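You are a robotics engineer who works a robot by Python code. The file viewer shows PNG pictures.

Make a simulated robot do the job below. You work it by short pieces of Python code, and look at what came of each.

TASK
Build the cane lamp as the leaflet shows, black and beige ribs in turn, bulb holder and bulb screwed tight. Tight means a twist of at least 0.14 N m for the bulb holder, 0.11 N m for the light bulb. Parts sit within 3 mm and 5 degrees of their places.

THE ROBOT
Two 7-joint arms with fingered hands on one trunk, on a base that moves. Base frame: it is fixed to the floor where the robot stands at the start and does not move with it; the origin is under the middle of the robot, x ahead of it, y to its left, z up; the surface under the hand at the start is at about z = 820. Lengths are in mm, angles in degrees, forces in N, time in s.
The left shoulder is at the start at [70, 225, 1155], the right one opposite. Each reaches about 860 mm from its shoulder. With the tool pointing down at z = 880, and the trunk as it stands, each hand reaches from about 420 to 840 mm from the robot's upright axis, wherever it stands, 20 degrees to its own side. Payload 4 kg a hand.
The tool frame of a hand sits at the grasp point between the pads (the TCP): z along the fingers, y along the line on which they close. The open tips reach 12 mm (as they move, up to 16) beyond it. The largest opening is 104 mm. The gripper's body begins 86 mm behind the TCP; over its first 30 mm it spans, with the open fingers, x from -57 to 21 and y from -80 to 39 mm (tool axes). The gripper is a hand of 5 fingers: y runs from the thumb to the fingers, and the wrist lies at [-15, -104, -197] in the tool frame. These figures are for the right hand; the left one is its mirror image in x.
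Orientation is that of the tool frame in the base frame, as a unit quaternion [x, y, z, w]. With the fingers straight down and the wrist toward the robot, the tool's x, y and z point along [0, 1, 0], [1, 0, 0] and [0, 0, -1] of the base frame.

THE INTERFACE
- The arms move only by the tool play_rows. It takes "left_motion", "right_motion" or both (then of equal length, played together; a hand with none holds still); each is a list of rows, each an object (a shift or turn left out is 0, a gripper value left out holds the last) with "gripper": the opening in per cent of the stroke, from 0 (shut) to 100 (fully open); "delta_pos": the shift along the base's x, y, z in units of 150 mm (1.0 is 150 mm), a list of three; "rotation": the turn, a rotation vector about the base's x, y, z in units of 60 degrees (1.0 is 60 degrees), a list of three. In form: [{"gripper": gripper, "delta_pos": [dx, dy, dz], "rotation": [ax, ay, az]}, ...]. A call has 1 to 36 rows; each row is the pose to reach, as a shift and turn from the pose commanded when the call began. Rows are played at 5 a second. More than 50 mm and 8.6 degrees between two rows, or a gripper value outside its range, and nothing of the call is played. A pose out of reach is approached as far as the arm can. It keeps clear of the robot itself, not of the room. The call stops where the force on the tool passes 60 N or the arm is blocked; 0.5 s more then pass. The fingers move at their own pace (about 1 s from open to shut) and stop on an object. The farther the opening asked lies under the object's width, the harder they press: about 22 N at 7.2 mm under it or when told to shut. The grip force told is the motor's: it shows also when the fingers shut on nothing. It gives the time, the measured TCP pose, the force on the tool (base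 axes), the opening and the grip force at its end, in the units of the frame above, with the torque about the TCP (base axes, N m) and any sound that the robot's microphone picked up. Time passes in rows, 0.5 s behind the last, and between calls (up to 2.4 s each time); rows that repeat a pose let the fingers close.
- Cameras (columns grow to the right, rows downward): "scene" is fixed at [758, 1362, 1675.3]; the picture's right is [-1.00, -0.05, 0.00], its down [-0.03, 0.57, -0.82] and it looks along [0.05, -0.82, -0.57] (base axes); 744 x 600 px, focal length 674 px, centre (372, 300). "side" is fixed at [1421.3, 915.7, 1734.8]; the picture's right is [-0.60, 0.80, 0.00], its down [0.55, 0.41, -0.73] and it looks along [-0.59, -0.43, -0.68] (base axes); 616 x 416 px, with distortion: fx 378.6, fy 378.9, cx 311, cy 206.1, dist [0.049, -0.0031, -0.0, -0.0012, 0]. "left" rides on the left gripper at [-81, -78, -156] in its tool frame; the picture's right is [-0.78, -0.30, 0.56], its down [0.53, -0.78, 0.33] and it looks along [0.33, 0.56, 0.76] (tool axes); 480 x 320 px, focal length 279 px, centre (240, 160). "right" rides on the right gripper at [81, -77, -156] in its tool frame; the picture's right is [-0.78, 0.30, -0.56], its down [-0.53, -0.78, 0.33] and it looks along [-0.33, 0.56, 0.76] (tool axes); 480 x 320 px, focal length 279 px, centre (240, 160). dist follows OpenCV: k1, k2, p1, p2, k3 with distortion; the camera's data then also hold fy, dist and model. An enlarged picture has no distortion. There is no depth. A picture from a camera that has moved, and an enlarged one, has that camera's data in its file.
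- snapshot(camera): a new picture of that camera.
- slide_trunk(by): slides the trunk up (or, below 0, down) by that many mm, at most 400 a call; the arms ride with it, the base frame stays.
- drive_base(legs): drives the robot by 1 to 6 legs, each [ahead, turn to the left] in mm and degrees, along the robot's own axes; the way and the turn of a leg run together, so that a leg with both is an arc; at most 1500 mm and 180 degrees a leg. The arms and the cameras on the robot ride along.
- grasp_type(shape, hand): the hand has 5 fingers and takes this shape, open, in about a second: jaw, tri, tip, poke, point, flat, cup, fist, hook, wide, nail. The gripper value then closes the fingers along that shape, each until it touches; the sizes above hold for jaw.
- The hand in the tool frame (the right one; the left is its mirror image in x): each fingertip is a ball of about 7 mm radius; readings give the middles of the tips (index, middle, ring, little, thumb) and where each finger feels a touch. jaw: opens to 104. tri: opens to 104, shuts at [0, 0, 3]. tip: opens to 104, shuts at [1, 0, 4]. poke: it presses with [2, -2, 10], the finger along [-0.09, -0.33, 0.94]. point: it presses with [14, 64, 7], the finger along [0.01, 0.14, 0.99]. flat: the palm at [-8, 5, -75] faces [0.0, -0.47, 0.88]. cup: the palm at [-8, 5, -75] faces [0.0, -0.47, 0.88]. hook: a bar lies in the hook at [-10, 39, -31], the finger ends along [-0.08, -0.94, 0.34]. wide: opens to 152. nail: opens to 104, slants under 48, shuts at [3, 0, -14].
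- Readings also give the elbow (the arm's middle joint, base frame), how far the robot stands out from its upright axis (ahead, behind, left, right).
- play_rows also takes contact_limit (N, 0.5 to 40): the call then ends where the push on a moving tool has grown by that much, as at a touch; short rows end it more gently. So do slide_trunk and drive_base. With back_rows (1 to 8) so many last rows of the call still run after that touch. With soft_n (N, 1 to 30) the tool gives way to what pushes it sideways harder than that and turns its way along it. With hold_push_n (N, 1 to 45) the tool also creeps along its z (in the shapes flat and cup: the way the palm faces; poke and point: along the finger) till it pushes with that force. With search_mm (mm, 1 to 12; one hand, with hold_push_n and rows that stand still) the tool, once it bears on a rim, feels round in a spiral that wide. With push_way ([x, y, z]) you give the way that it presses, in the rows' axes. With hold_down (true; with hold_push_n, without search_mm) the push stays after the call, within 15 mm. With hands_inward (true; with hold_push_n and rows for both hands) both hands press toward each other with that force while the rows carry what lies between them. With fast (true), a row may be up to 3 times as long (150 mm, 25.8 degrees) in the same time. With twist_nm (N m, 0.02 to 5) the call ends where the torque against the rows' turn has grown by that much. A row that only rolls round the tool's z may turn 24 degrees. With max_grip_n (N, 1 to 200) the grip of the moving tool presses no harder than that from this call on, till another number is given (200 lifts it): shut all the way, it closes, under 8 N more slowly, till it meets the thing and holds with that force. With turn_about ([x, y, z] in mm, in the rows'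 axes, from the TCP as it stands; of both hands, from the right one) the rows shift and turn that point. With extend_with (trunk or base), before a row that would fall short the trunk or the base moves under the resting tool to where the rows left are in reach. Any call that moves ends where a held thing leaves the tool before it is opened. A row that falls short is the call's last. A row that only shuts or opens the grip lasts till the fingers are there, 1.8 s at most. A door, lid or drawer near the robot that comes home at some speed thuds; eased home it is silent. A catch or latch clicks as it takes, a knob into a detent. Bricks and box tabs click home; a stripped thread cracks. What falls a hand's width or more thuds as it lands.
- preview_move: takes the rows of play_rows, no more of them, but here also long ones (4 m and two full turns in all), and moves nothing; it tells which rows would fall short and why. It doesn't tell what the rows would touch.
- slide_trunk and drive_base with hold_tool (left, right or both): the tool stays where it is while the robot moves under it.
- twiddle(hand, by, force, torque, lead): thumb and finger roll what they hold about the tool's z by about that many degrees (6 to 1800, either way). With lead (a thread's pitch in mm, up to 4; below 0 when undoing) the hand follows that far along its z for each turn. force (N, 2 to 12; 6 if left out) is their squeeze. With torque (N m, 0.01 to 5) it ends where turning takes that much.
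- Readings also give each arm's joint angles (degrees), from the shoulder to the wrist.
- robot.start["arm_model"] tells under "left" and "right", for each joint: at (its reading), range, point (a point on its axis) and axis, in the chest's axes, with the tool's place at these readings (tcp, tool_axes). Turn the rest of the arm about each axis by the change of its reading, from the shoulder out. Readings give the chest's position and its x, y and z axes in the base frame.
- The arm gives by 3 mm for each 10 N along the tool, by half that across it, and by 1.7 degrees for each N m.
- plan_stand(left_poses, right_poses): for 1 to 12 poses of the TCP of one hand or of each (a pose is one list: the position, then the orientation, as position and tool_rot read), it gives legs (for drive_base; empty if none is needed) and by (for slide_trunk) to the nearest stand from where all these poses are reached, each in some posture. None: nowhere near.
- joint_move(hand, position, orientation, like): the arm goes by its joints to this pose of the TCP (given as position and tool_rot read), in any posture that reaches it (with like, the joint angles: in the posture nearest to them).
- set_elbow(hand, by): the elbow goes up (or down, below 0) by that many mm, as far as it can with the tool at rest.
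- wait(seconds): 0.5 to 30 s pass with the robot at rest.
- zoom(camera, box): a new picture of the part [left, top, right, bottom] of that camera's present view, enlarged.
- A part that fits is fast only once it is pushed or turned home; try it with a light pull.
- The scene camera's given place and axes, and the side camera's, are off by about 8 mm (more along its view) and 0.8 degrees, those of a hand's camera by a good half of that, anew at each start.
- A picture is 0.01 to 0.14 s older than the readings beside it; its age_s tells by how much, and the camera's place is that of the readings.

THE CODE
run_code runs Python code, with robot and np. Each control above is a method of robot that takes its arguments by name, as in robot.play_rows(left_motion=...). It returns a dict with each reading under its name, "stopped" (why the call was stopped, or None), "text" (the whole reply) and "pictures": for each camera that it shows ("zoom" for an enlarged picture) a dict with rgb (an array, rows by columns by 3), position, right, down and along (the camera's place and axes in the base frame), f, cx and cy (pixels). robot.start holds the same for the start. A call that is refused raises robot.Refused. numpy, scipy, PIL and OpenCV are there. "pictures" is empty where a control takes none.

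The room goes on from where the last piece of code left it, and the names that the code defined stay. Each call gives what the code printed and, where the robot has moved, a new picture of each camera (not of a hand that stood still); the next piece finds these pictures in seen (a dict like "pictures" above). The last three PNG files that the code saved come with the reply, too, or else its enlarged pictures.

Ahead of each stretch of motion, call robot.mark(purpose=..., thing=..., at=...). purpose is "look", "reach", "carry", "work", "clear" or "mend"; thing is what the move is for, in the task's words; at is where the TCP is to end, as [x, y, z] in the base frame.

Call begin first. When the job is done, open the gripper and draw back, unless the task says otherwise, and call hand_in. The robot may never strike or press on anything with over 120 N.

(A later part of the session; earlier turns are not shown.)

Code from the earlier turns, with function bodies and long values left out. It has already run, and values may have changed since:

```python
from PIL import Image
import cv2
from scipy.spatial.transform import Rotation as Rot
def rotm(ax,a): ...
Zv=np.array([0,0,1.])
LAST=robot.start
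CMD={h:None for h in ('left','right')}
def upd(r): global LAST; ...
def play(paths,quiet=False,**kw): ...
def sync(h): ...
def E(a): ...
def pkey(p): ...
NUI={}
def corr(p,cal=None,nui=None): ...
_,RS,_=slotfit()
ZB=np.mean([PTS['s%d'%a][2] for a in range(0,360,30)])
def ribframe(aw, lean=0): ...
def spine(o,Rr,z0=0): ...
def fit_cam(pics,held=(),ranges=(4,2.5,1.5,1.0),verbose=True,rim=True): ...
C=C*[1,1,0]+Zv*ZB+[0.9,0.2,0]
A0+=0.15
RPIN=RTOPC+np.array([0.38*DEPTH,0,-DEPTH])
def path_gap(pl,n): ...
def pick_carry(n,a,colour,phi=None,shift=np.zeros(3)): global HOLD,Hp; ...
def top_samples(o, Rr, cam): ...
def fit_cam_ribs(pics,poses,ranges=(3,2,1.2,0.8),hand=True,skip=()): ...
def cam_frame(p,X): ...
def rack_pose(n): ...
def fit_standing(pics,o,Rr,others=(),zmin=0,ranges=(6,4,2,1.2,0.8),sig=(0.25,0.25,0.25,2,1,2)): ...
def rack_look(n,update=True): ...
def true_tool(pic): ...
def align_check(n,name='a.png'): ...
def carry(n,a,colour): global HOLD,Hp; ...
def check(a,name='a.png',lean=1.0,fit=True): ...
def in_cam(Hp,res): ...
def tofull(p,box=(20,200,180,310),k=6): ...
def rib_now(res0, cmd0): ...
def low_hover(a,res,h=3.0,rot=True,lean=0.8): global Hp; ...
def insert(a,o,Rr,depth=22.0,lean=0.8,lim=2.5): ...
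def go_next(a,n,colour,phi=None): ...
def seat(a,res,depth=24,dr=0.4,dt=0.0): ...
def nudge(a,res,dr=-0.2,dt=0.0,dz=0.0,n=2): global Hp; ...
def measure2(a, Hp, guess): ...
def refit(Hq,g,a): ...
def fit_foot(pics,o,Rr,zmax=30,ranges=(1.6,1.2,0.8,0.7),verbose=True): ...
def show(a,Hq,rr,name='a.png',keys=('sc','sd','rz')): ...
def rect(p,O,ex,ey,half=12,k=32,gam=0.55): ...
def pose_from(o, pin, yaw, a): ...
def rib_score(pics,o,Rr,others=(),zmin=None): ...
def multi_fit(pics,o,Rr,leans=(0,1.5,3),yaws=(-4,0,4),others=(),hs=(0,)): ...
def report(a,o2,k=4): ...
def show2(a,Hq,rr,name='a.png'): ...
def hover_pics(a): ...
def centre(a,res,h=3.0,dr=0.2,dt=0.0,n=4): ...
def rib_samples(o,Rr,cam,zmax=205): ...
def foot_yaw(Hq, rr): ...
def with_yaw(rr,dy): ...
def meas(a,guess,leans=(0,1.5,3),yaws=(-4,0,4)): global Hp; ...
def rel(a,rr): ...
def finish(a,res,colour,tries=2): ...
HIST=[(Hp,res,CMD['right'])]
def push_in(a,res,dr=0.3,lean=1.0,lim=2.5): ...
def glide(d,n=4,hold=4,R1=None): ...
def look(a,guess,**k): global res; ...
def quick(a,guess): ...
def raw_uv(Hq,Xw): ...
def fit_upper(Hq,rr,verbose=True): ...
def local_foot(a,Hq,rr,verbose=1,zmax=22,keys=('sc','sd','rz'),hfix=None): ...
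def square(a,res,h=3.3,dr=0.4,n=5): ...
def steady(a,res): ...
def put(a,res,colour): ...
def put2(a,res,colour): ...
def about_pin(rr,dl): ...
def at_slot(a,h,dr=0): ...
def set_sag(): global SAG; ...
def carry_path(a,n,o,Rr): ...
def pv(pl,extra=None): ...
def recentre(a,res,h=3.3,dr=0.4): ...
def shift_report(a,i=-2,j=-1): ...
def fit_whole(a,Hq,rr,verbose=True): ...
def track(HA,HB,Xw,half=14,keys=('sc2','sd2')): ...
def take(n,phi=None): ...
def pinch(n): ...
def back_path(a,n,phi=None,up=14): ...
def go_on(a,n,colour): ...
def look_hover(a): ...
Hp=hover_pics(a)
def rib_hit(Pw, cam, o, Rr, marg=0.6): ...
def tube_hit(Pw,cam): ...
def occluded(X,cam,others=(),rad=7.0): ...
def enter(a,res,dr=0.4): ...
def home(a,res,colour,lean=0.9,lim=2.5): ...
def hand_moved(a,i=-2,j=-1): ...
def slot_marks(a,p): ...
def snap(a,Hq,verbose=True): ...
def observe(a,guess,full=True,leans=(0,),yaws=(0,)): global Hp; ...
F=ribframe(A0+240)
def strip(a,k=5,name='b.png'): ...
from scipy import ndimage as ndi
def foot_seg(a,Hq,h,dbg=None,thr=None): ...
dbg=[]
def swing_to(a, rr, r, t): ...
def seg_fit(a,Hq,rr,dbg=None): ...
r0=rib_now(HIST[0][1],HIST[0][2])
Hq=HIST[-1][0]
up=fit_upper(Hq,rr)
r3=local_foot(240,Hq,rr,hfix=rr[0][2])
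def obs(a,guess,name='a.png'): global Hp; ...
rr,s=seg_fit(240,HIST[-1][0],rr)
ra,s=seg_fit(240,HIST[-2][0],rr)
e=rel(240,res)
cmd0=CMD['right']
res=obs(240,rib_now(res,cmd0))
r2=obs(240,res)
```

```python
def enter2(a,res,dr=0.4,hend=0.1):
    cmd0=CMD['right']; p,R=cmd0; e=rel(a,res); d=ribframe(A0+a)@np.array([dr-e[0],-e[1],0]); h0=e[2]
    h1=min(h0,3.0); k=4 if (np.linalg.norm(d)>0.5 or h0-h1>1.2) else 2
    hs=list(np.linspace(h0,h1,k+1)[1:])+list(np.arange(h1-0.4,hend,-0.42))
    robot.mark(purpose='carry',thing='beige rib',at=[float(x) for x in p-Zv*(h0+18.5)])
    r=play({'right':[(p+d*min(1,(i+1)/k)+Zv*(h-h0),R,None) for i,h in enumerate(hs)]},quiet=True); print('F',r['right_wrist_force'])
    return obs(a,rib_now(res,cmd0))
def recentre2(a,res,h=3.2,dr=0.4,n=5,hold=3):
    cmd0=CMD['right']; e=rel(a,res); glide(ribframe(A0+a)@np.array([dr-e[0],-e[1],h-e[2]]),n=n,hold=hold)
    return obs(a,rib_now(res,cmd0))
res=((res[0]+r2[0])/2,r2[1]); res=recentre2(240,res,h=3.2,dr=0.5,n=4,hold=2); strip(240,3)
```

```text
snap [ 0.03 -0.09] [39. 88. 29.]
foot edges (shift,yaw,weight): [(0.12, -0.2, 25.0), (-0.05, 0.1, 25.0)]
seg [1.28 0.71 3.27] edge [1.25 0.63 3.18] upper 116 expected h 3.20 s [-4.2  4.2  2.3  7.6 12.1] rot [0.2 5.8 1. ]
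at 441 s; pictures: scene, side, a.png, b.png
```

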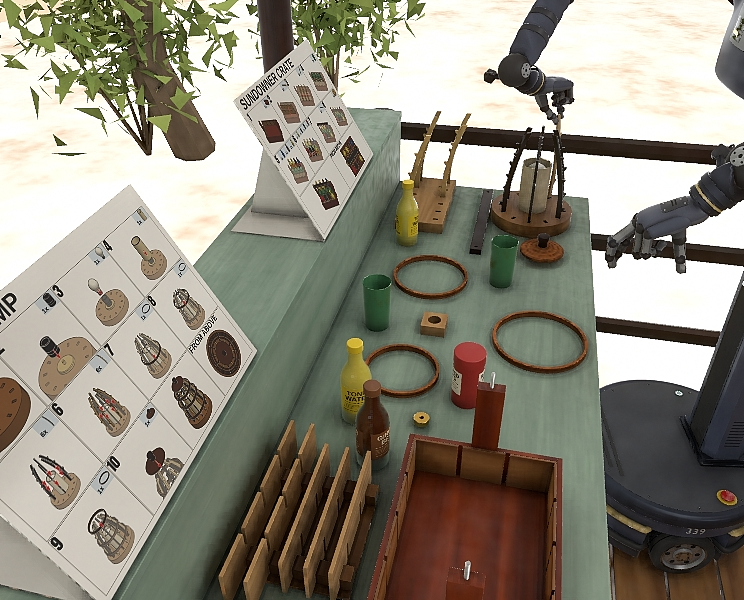

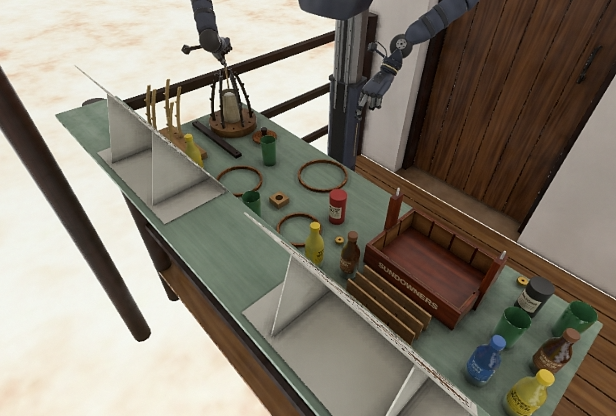

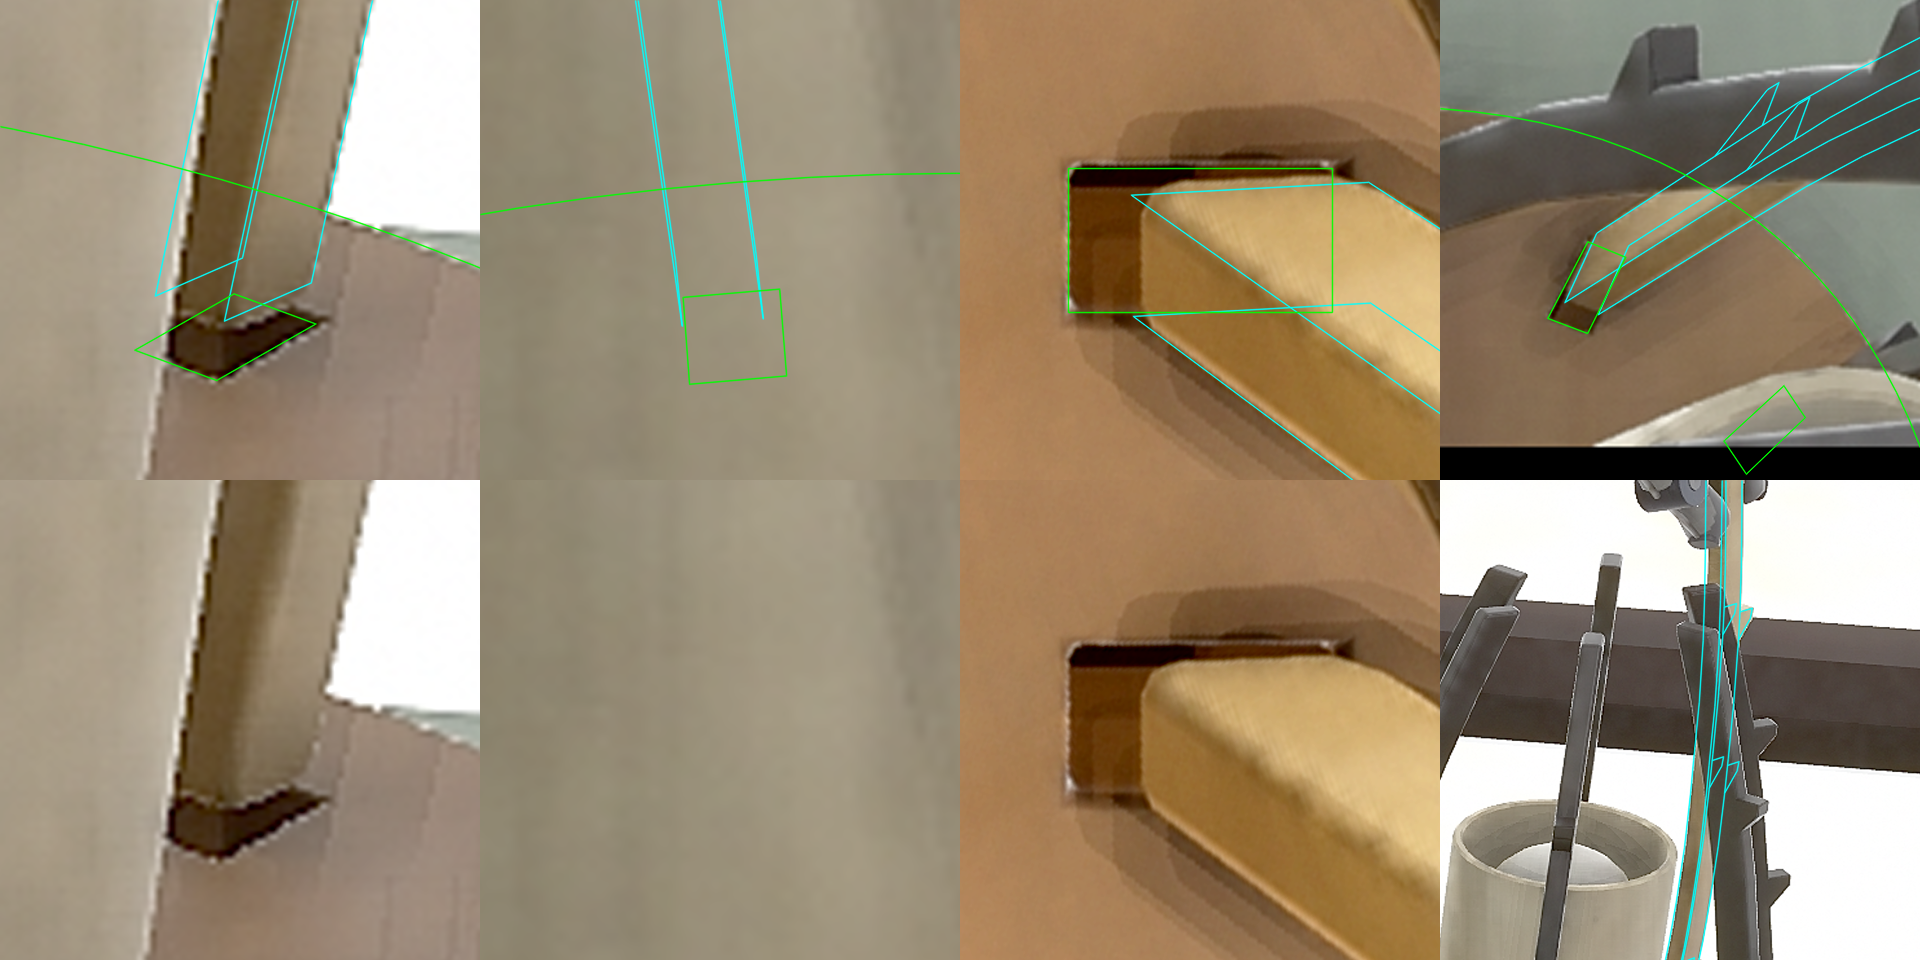

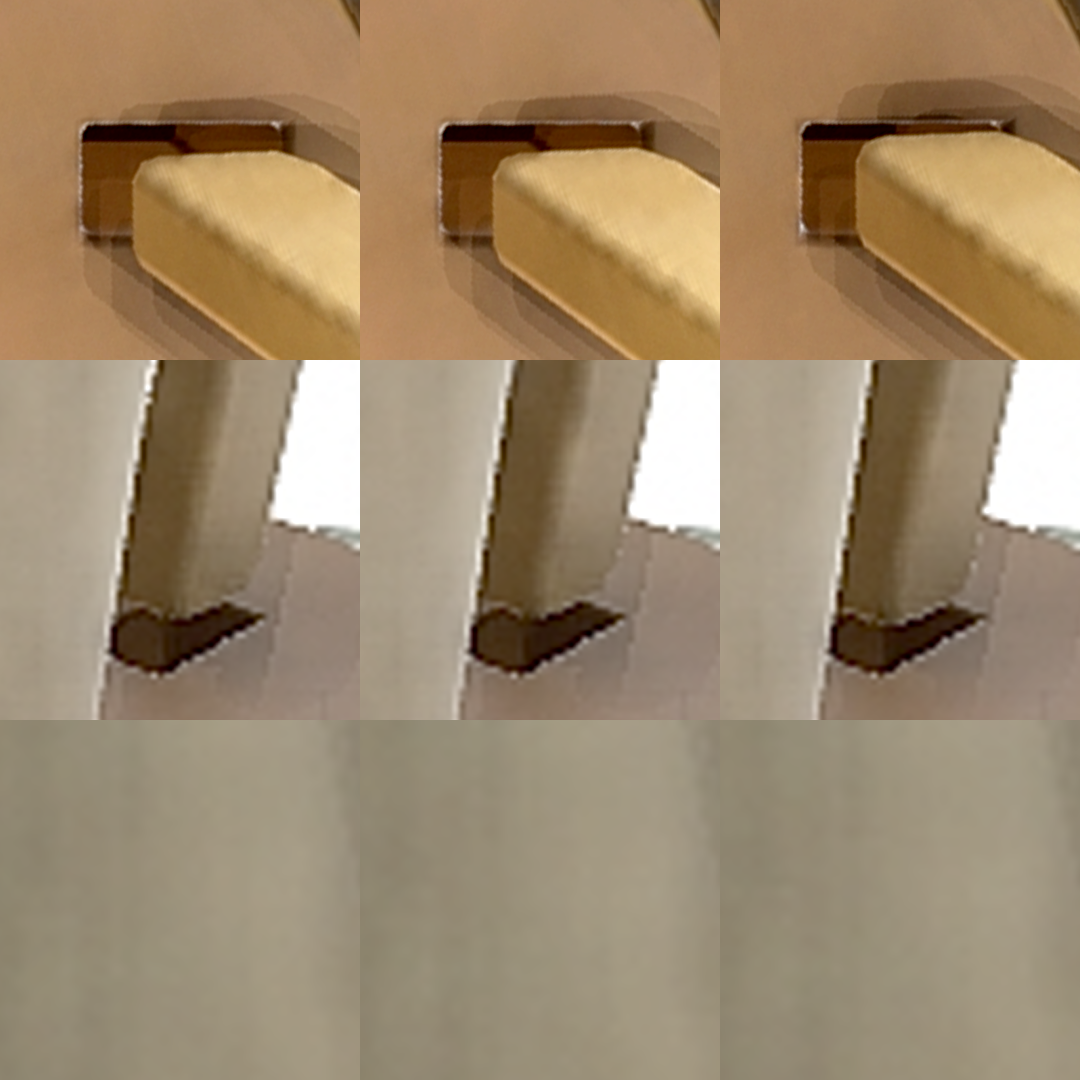

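```python
upd(robot.wait(seconds=0.5)); r2=obs(240,res); res=((res[0]+r2[0])/2,r2[1])
res=recentre2(240,res,h=3.0,dr=0.4,n=4,hold=3); e=rel(240,res)
if abs(e[1])<0.35 and -0.2<e[0]<1.0:
    res=enter2(240,res,dr=float(np.clip(e[0],0.2,0.6)))
strip(240,4)
```

```text
snap [ 0.08 -0.01] [44. 99. 18.]
foot edges (shift,yaw,weight): [(0.13, -0.7, 25.0), (-0.06, -0.4, 25.0)]
seg [1.26 0.78 3.28] edge [1.24 0.71 3.19] upper 114 expected h 3.27 s [-4.2  4.2  2.2  8.  13.1] rot [0.2 5.8 1. ]
snap [ 0.04 -0.08] [ 50. 109.  33.]
foot edges (shift,yaw,weight): [(0.05, 1.9, 25.0), (-0.08, 1.3, 25.0)]
seg [-0.51 -1.53  3.23] edge [-0.49 -1.6   3.07] upper 120 expected h 3.00 s [-6.   1.9  4.8  5.7  6.1] rot [-0.2  6.   1. ]
at 444 s; pictures: scene, side, a.png, b.png
```

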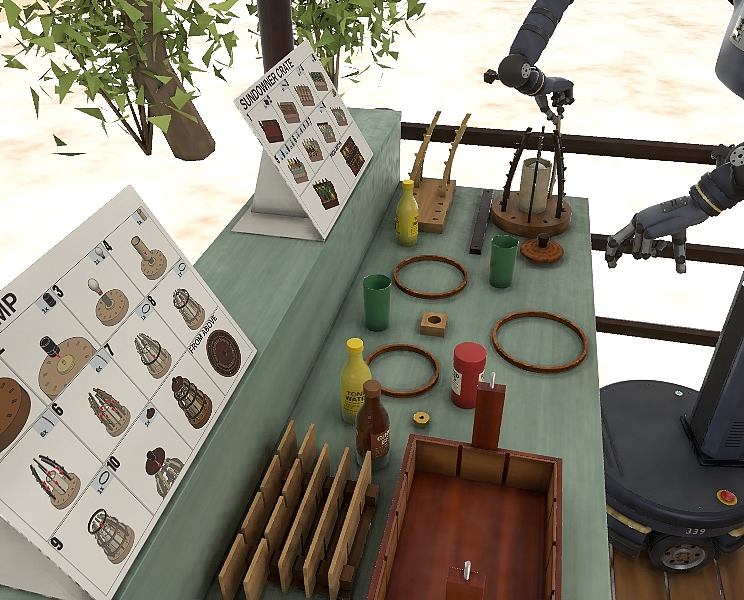

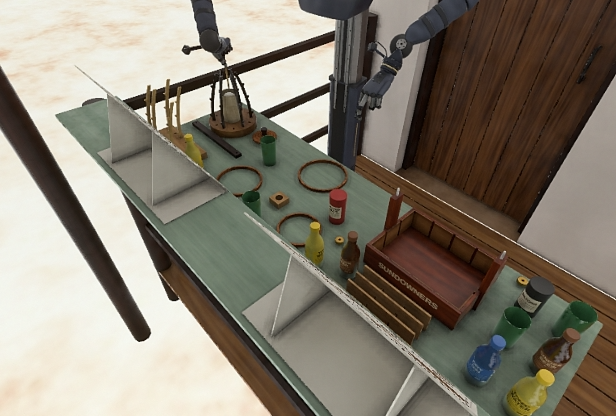

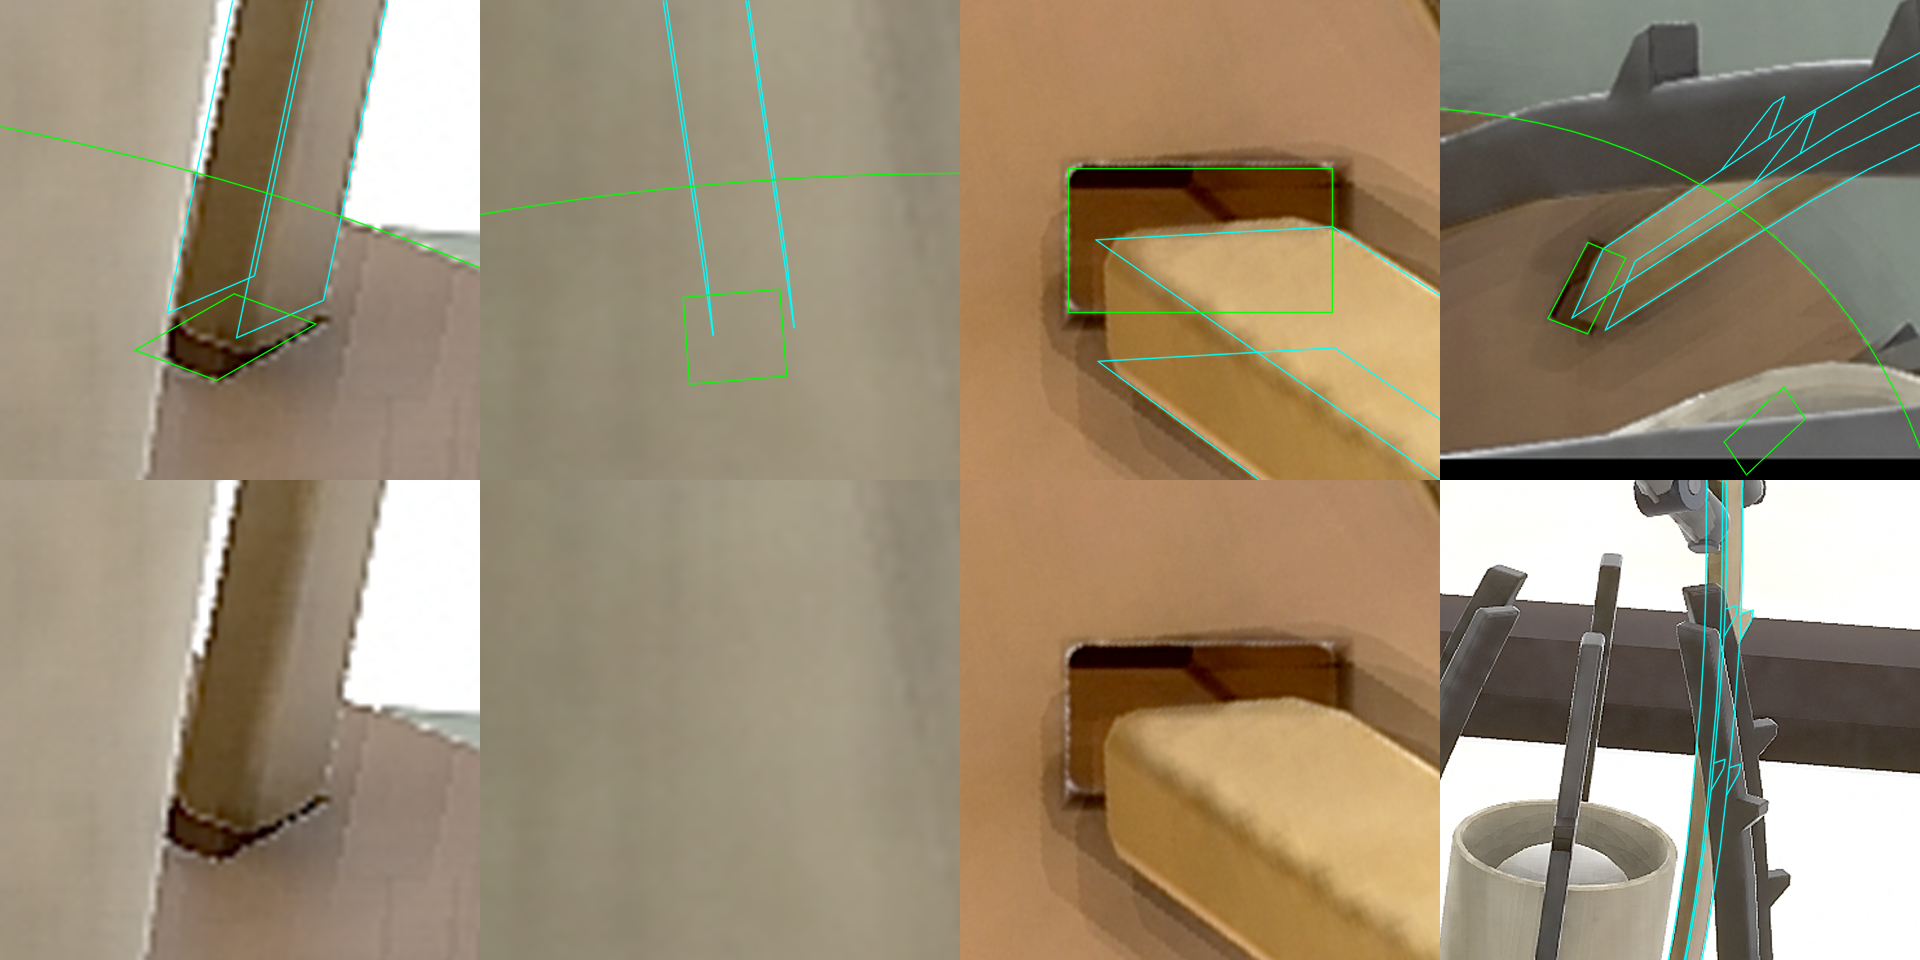

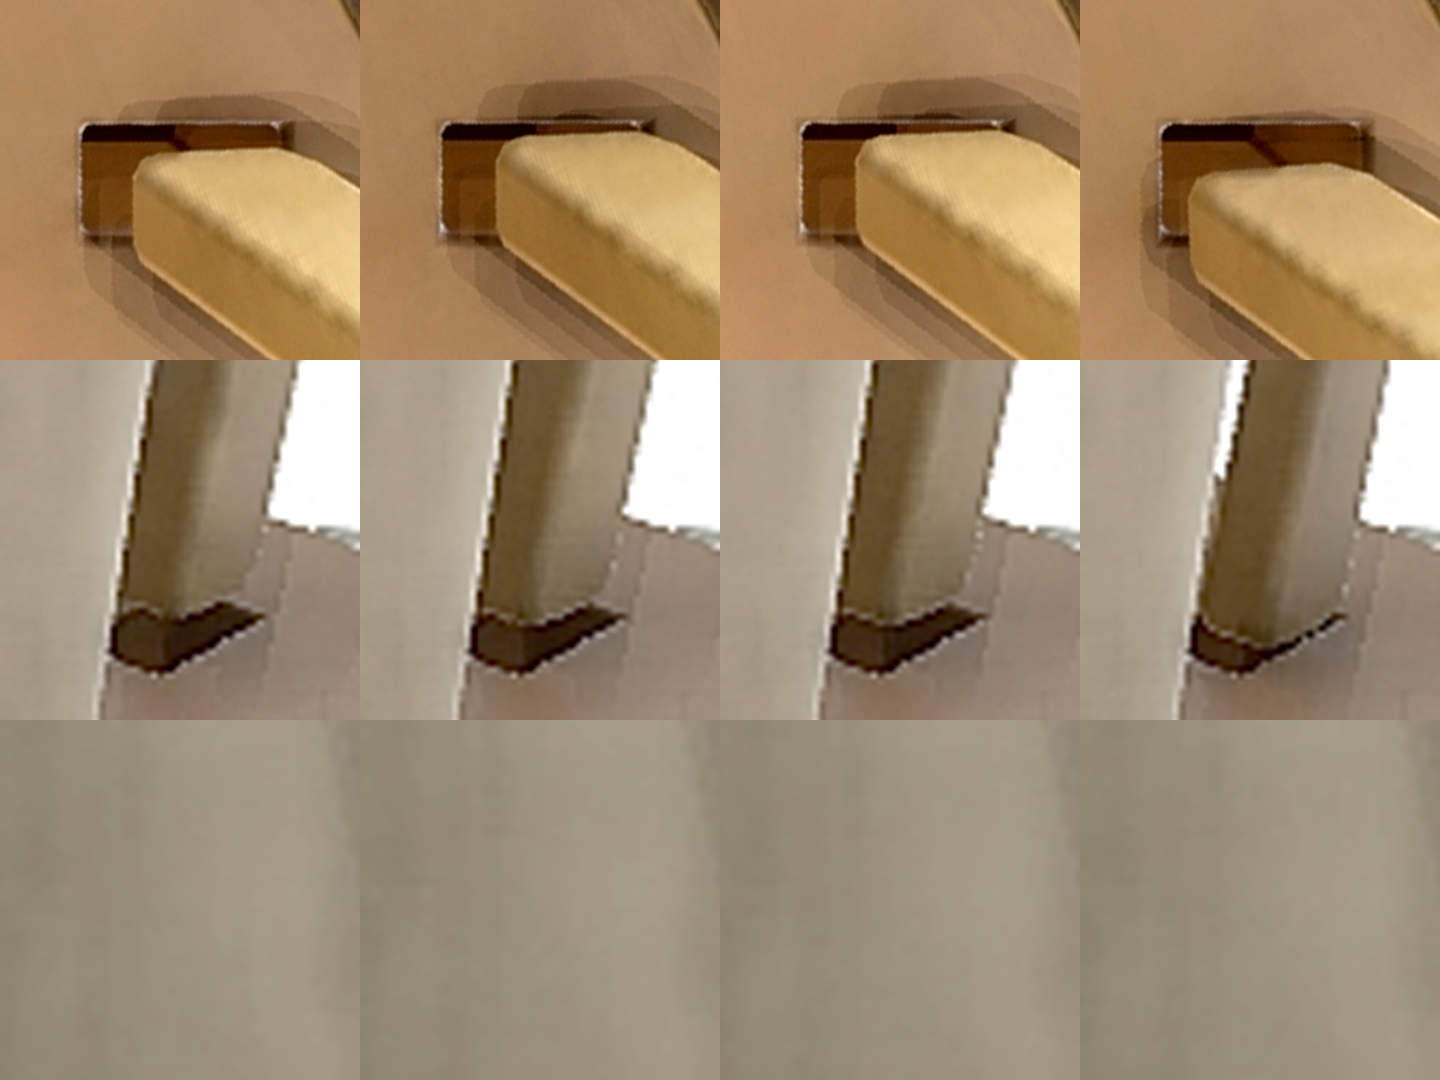

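```python
hand_moved(240); hand_moved(240,-4,-3)
upd(robot.wait(seconds=0.6)); r2=obs(240,res); hand_moved(240); strip(240,4)
for Hq,rr,cm in HIST:
    c=corr(Hq['rz']); Rc=np.stack([c['right'],c['down'],c['along']],1)
    c0=corr(HIST[0][0]['rz']); print(np.round(F.T@(c['position']-c0['position']),2),np.round(F.T@(cm[0]-HIST[0][2][0]),2),np.round(rel(240,rr),2))
print(LAST['right_joint angles'] if 'right_joint angles' in LAST else list(LAST))
```

```text
hand moved [-1.82 -1.2  -0.65] (0.08) asked [-0.86 -0.71 -0.27]
hand moved [ 0.67  0.77 -1.18] (0.05) asked [-0.1   0.12 -1.32]
snap [-1.29 -0.01] [ 55. 120.  25.]
foot edges (shift,yaw,weight): [(-0.15, 1.5, 25.0), (0.17, 1.0, 24.9)]
seg [ 1.03 -2.    3.11] edge [ 0.75 -1.8   3.11] upper 120 expected h 3.23 s [-4.4  1.4  4.6  5.9  7.2] rot [-0.3  5.6  1. ]
hand moved [-0.03 -0.02  0.04] (0.00) asked [0. 0. 0.]
[0. 0. 0.] [0. 0. 0.] [ 0.6  -0.23  4.48]
[ 0.1  -0.05 -0.07] [0. 0. 0.] [ 0.59 -0.    4.55]
[ 0.93 -0.08 -0.83] [-0.1   0.12 -1.32] [1.27 0.67 3.27]
[ 1.2   0.16 -0.45] [-0.1   0.12 -1.32] [1.25 0.74 3.28]
[ 0.91 -1.11 -1.19] [-0.96 -0.59 -1.59] [-0.5  -1.56  3.23]
[ 0.91 -1.11 -1.19] [-0.96 -0.59 -1.59] [ 0.89 -1.9   3.11]
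[90.4, 30.4, -129.5, 85.7, -68.9, 108.3, 0.4]
at 444 s; pictures: scene, side, a.png, b.png
```

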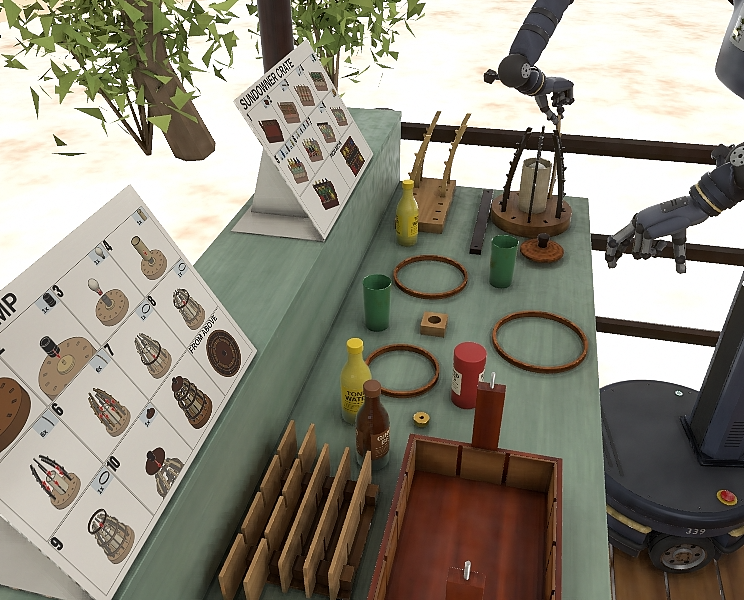

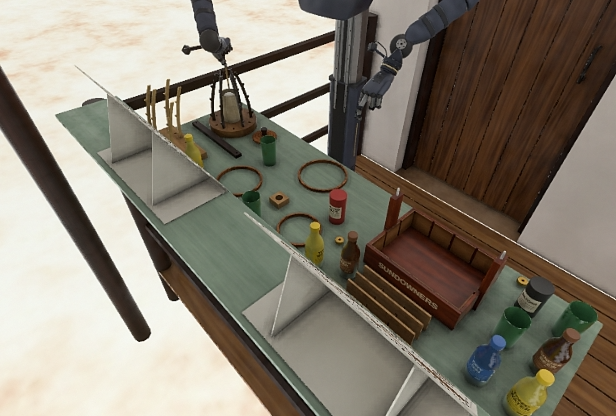

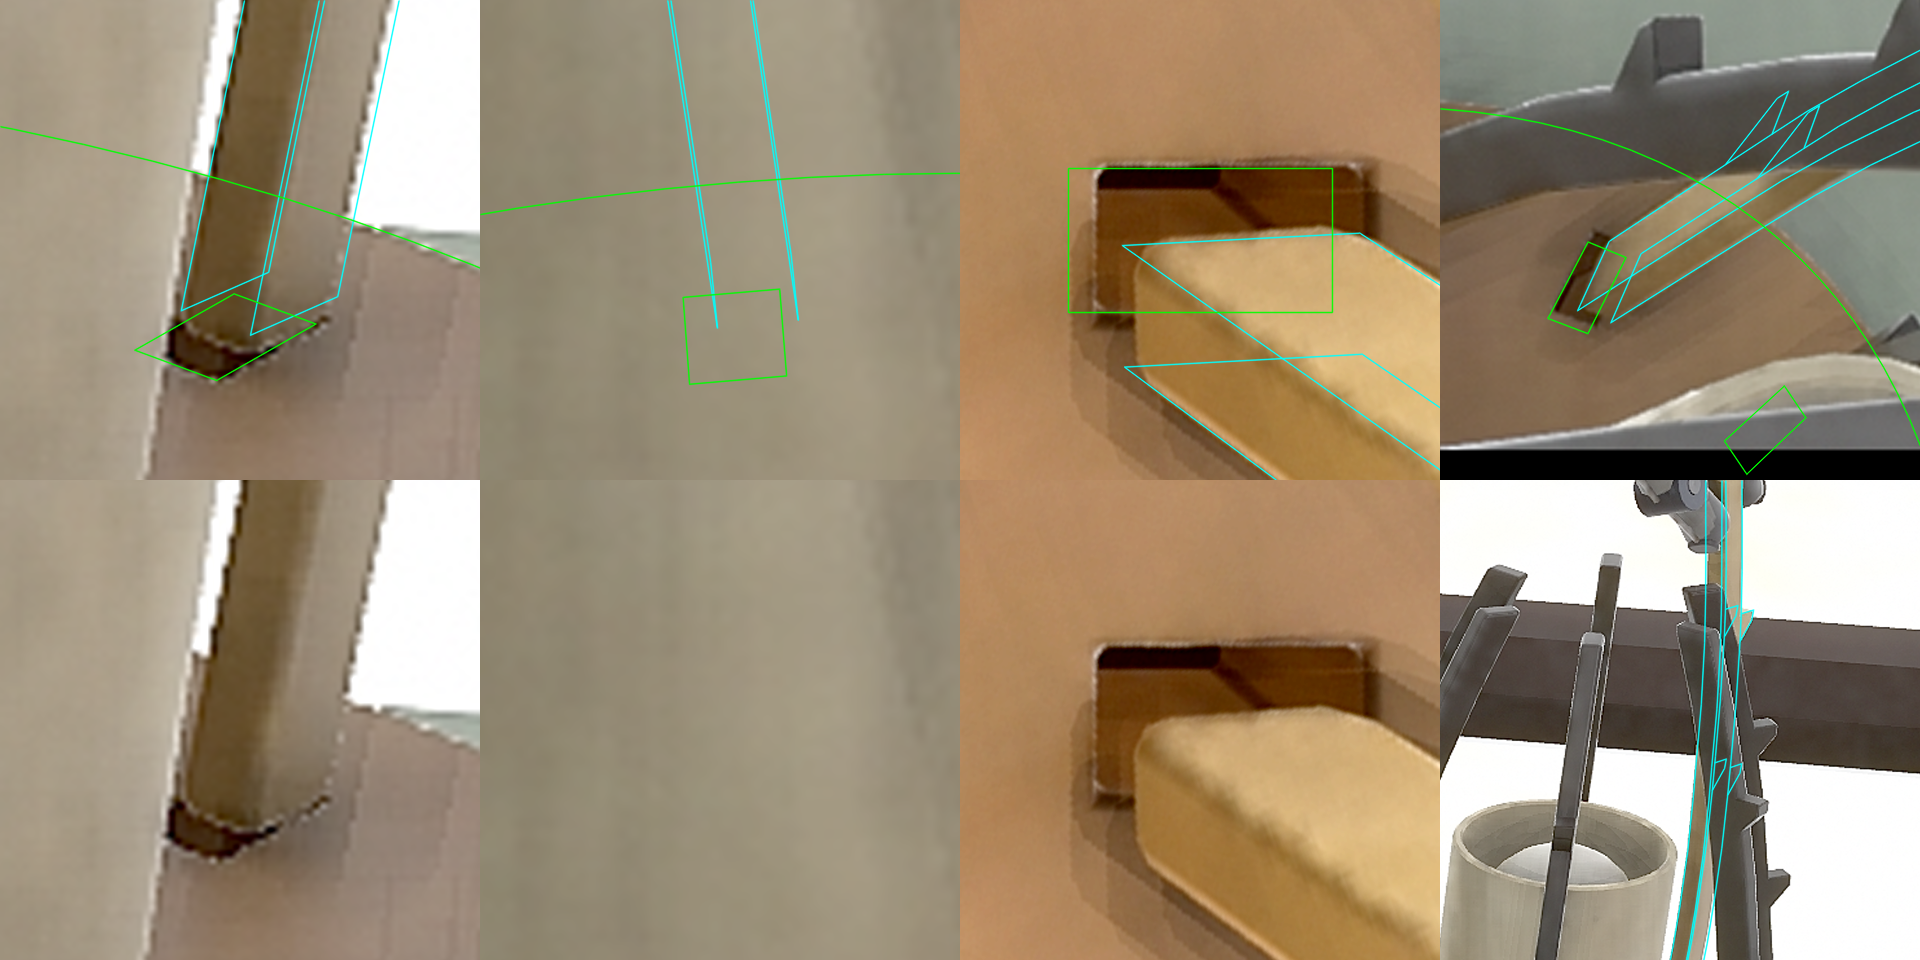

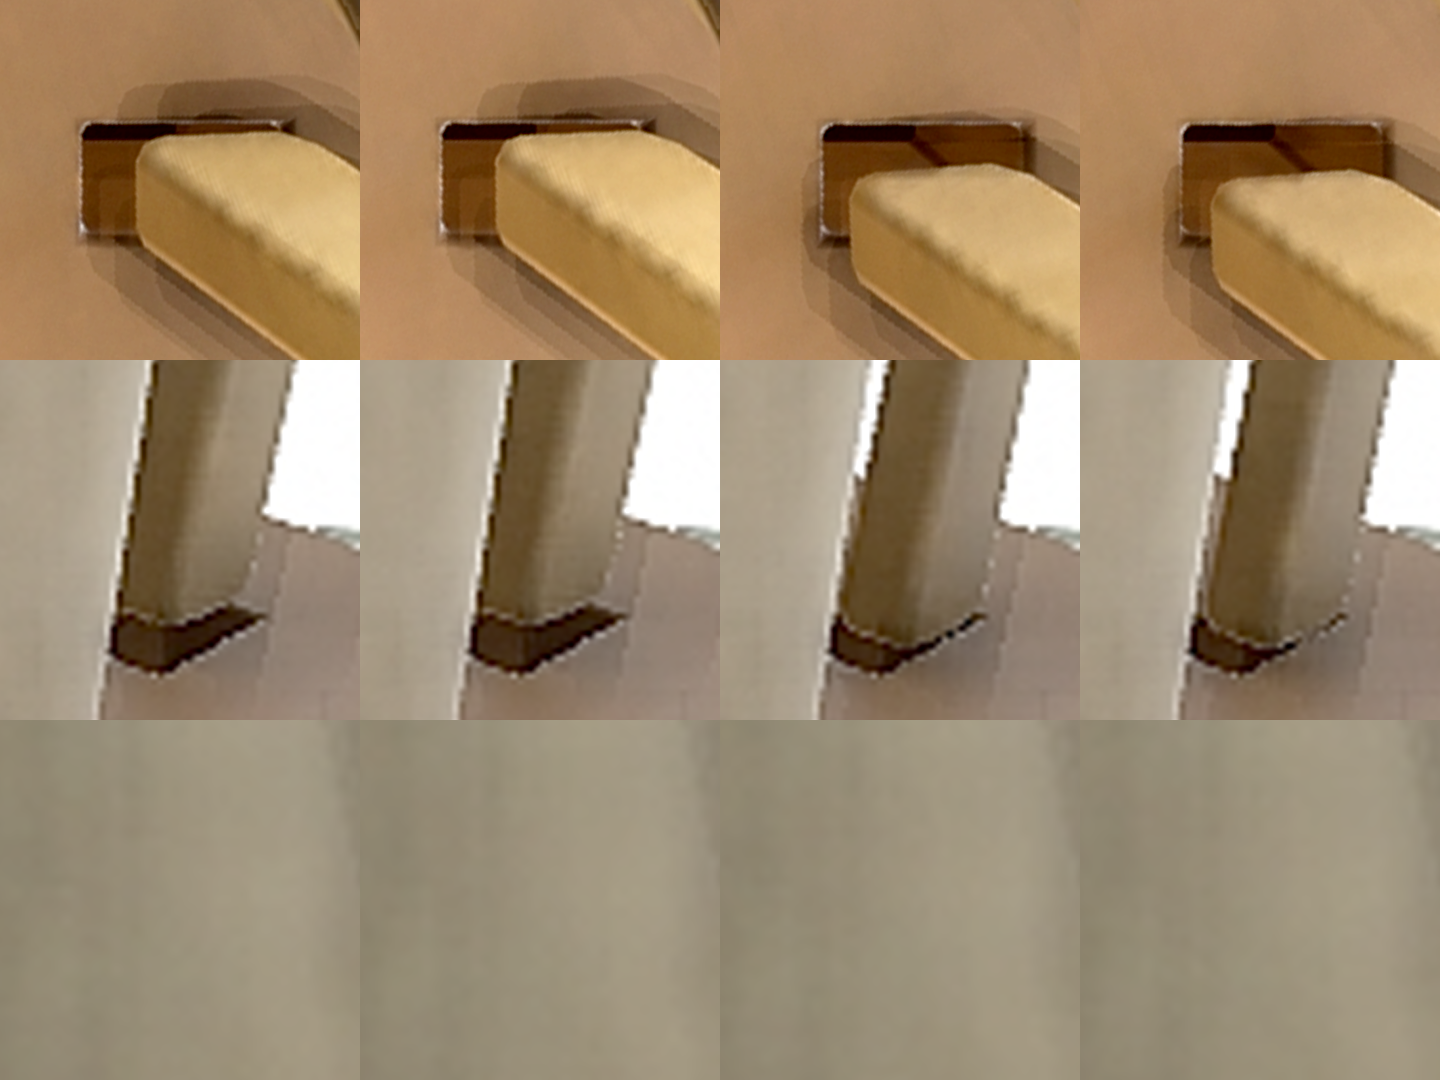

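```python
def snap(a,Hq,verbose=True):
    ye,gy,xl,gl,xr,gr=slot_marks(a,Hq['rz']); d=np.zeros(3)
    if gy>30 and abs(ye-3.68)<2.6:
        d[1]=ye-3.68
        if gl>35 and abs(xl+6.43)<2.6 and (gr<15 or abs(xr-xl-14.2)<0.7): d[0]=xl+6.43
        elif gr>18 and abs(xr-7.77)<2: d[0]=xr-7.77
        if abs(d[1])<0.3 and abs(d[0])>0.6: d[0]=0
    p=Hq['rz']; corr(p); key=pkey(p); NUI[key]=NUI.get(key,np.zeros(6)).copy(); NUI[key][:3]-=p['R'].T@(ribframe(A0+a)@d)
    if verbose: print('snap',d[:2],np.round([gy,gl,gr]))
def from_above(a,res,d,up=1.8,hold=3):
    # shift by d (radial,tang,up) and arrive moving straight down
    cmd0=CMD['right']; p,R=cmd0; D=ribframe(A0+a)@np.array(d,float); top=D+Zv*up
    pl=[(p+top*u,R,None) for u in (0.2,0.55,0.88,1.0)]+[(p+D+Zv*up*u,R,None) for u in (0.8,0.5,0.22,0.0)]
    play({'right':pl},quiet=True); upd(robot.wait(seconds=hold*0.25))
    return obs(a,rib_now(res,cmd0))
g=rib_now(HIST[-3][1],HIST[-3][2]); print(rel(240,g))
res=from_above(240,g,(0,0,0.1)); hand_moved(240,-4,-1); strip(240,4)
```

```text
[0.39 0.04 3.01]
snap [-0.02 -0.03] [47. 78. 26.]
foot edges (shift,yaw,weight): [(0.09, 0.6, 25.0), (-0.06, -0.4, 25.0)]
seg [ 1.33 -0.67  2.47] edge [ 1.29 -0.71  2.4 ] upper 120 expected h 3.11 s [-4.1  2.8  3.   7.1  7.5] rot [0.1 5.6 1. ]
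hand moved [-1.89 -1.54 -0.99] (0.04) asked [-0.86 -0.71 -0.17]
at 447 s; pictures: scene, side, a.png, b.png
```

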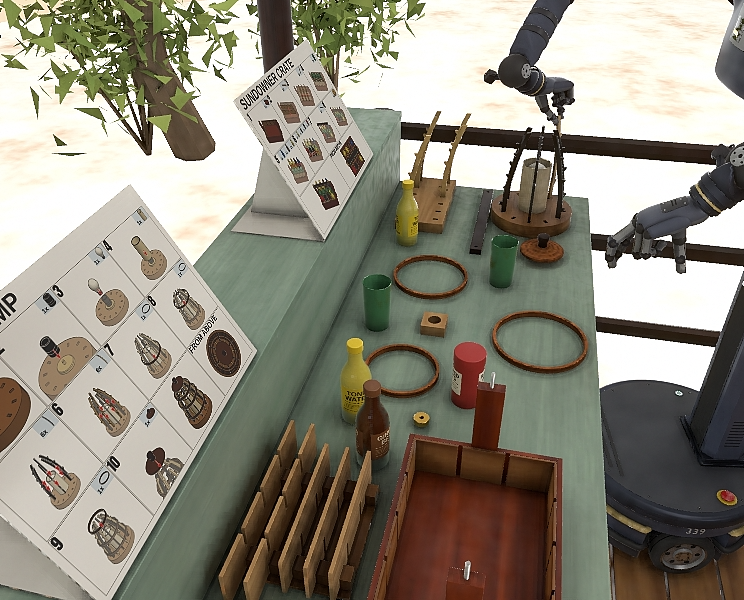

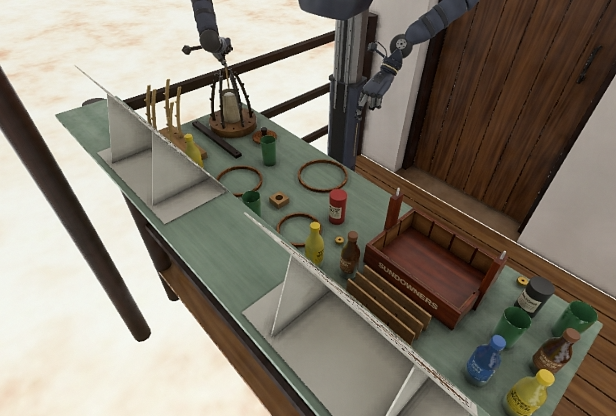

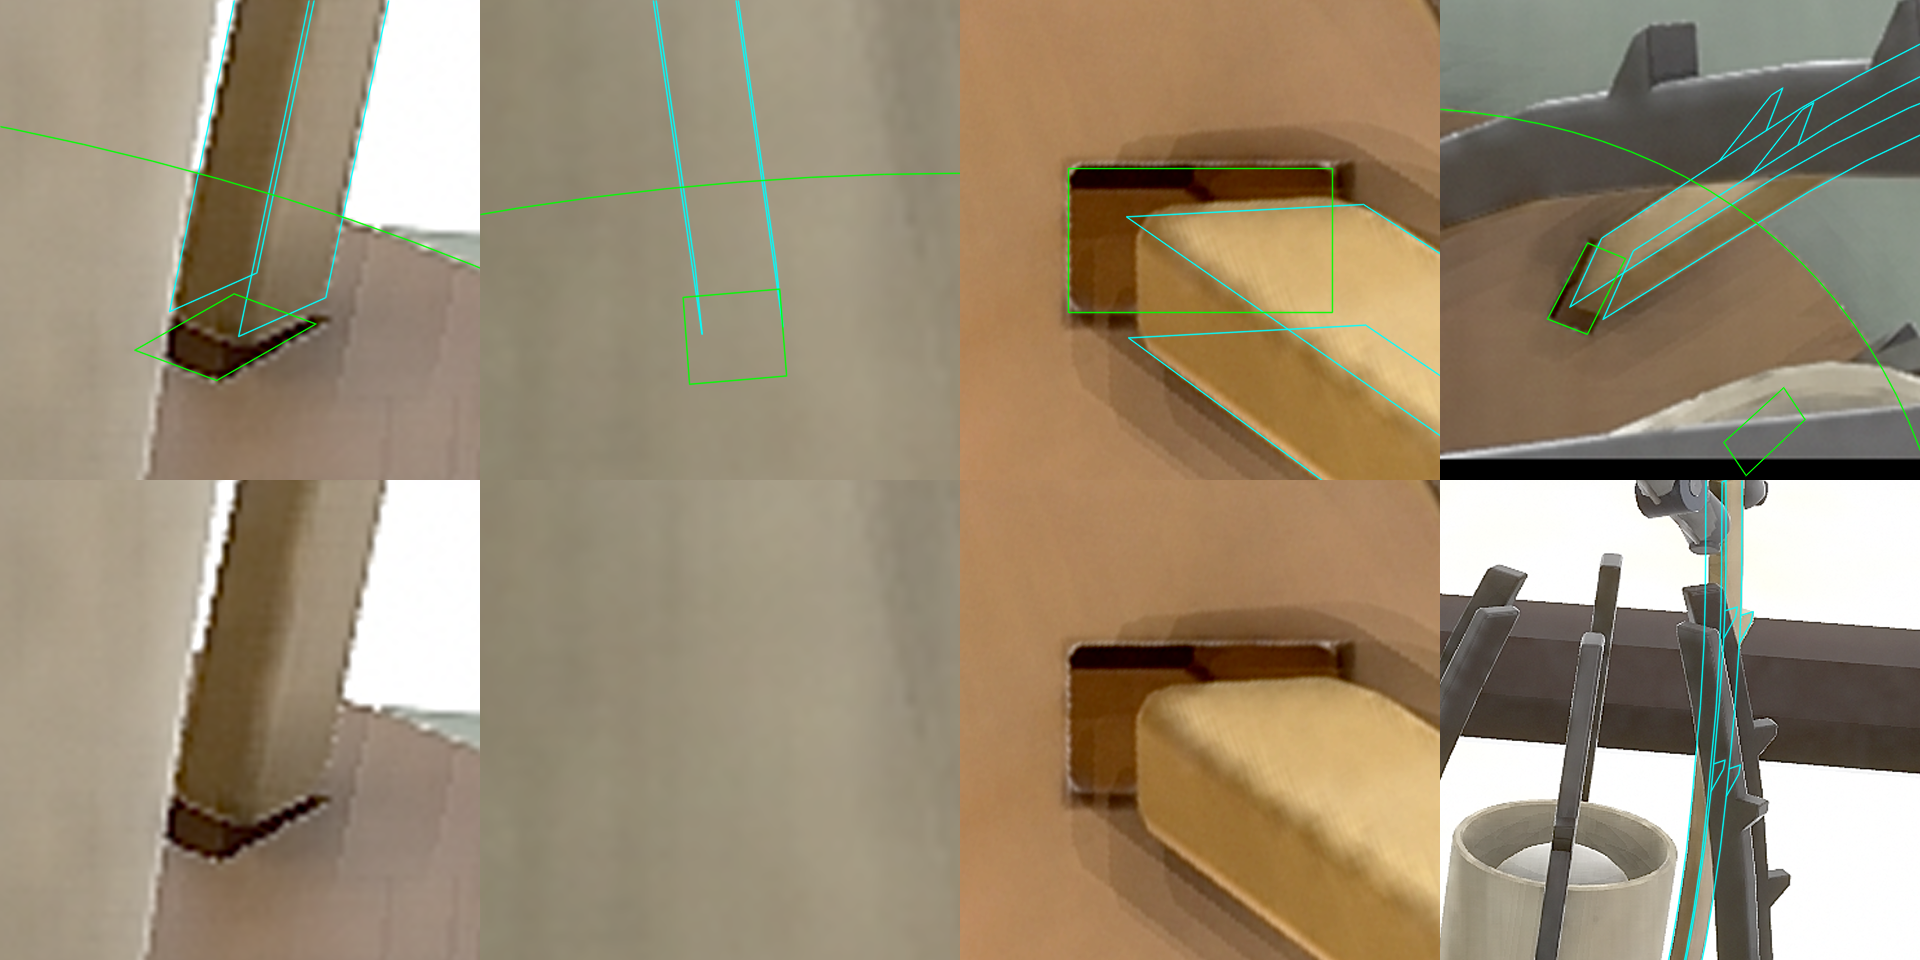

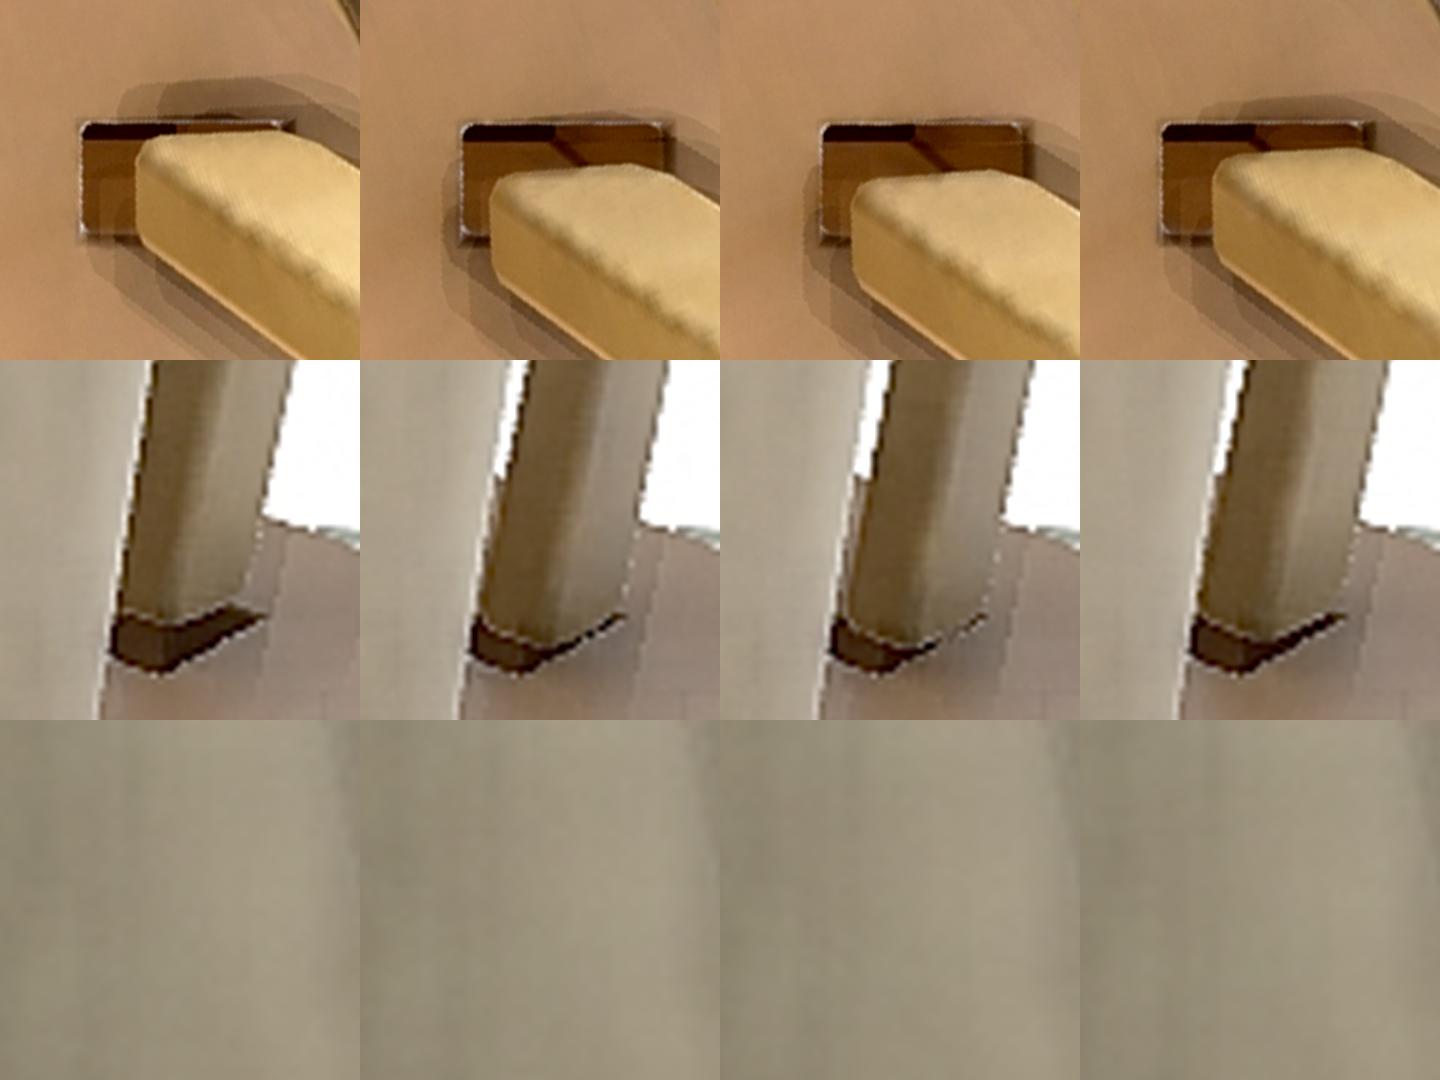

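```python
e=rel(240,res); res=from_above(240,res,(0.4-e[0],-e[1],5.0-e[2]),up=2.5,hold=4)
upd(robot.wait(seconds=0.5)); r2=obs(240,res); res=((res[0]+r2[0])/2,r2[1]); print(rel(240,res)); strip(240,3)
```

```text
snap [ 0.05 -0.08] [ 55. 107.  27.]
foot edges (shift,yaw,weight): [(0.13, 0.7, 25.0), (-0.07, 0.5, 25.0)]
seg [-0.09 -0.01  5.4 ] edge [-0.06 -0.13  5.21] upper 118 expected h 5.00 s [-5.5  3.4  3.2  6.5  8.3] rot [0.  5.7 1. ]
snap [ 0.06 -0.09] [ 57. 114.  22.]
foot edges (shift,yaw,weight): [(0.09, 0.6, 25.0), (-0.08, 0.5, 25.0)]
seg [-0.09 -0.18  5.43] edge [-0.05 -0.28  5.23] upper 119 expected h 5.40 s [-5.5  3.3  3.3  7.1  8.1] rot [0.  5.7 1. ]
[-0.07 -0.15  5.41]
at 450 s; pictures: scene, side, a.png, b.png
```

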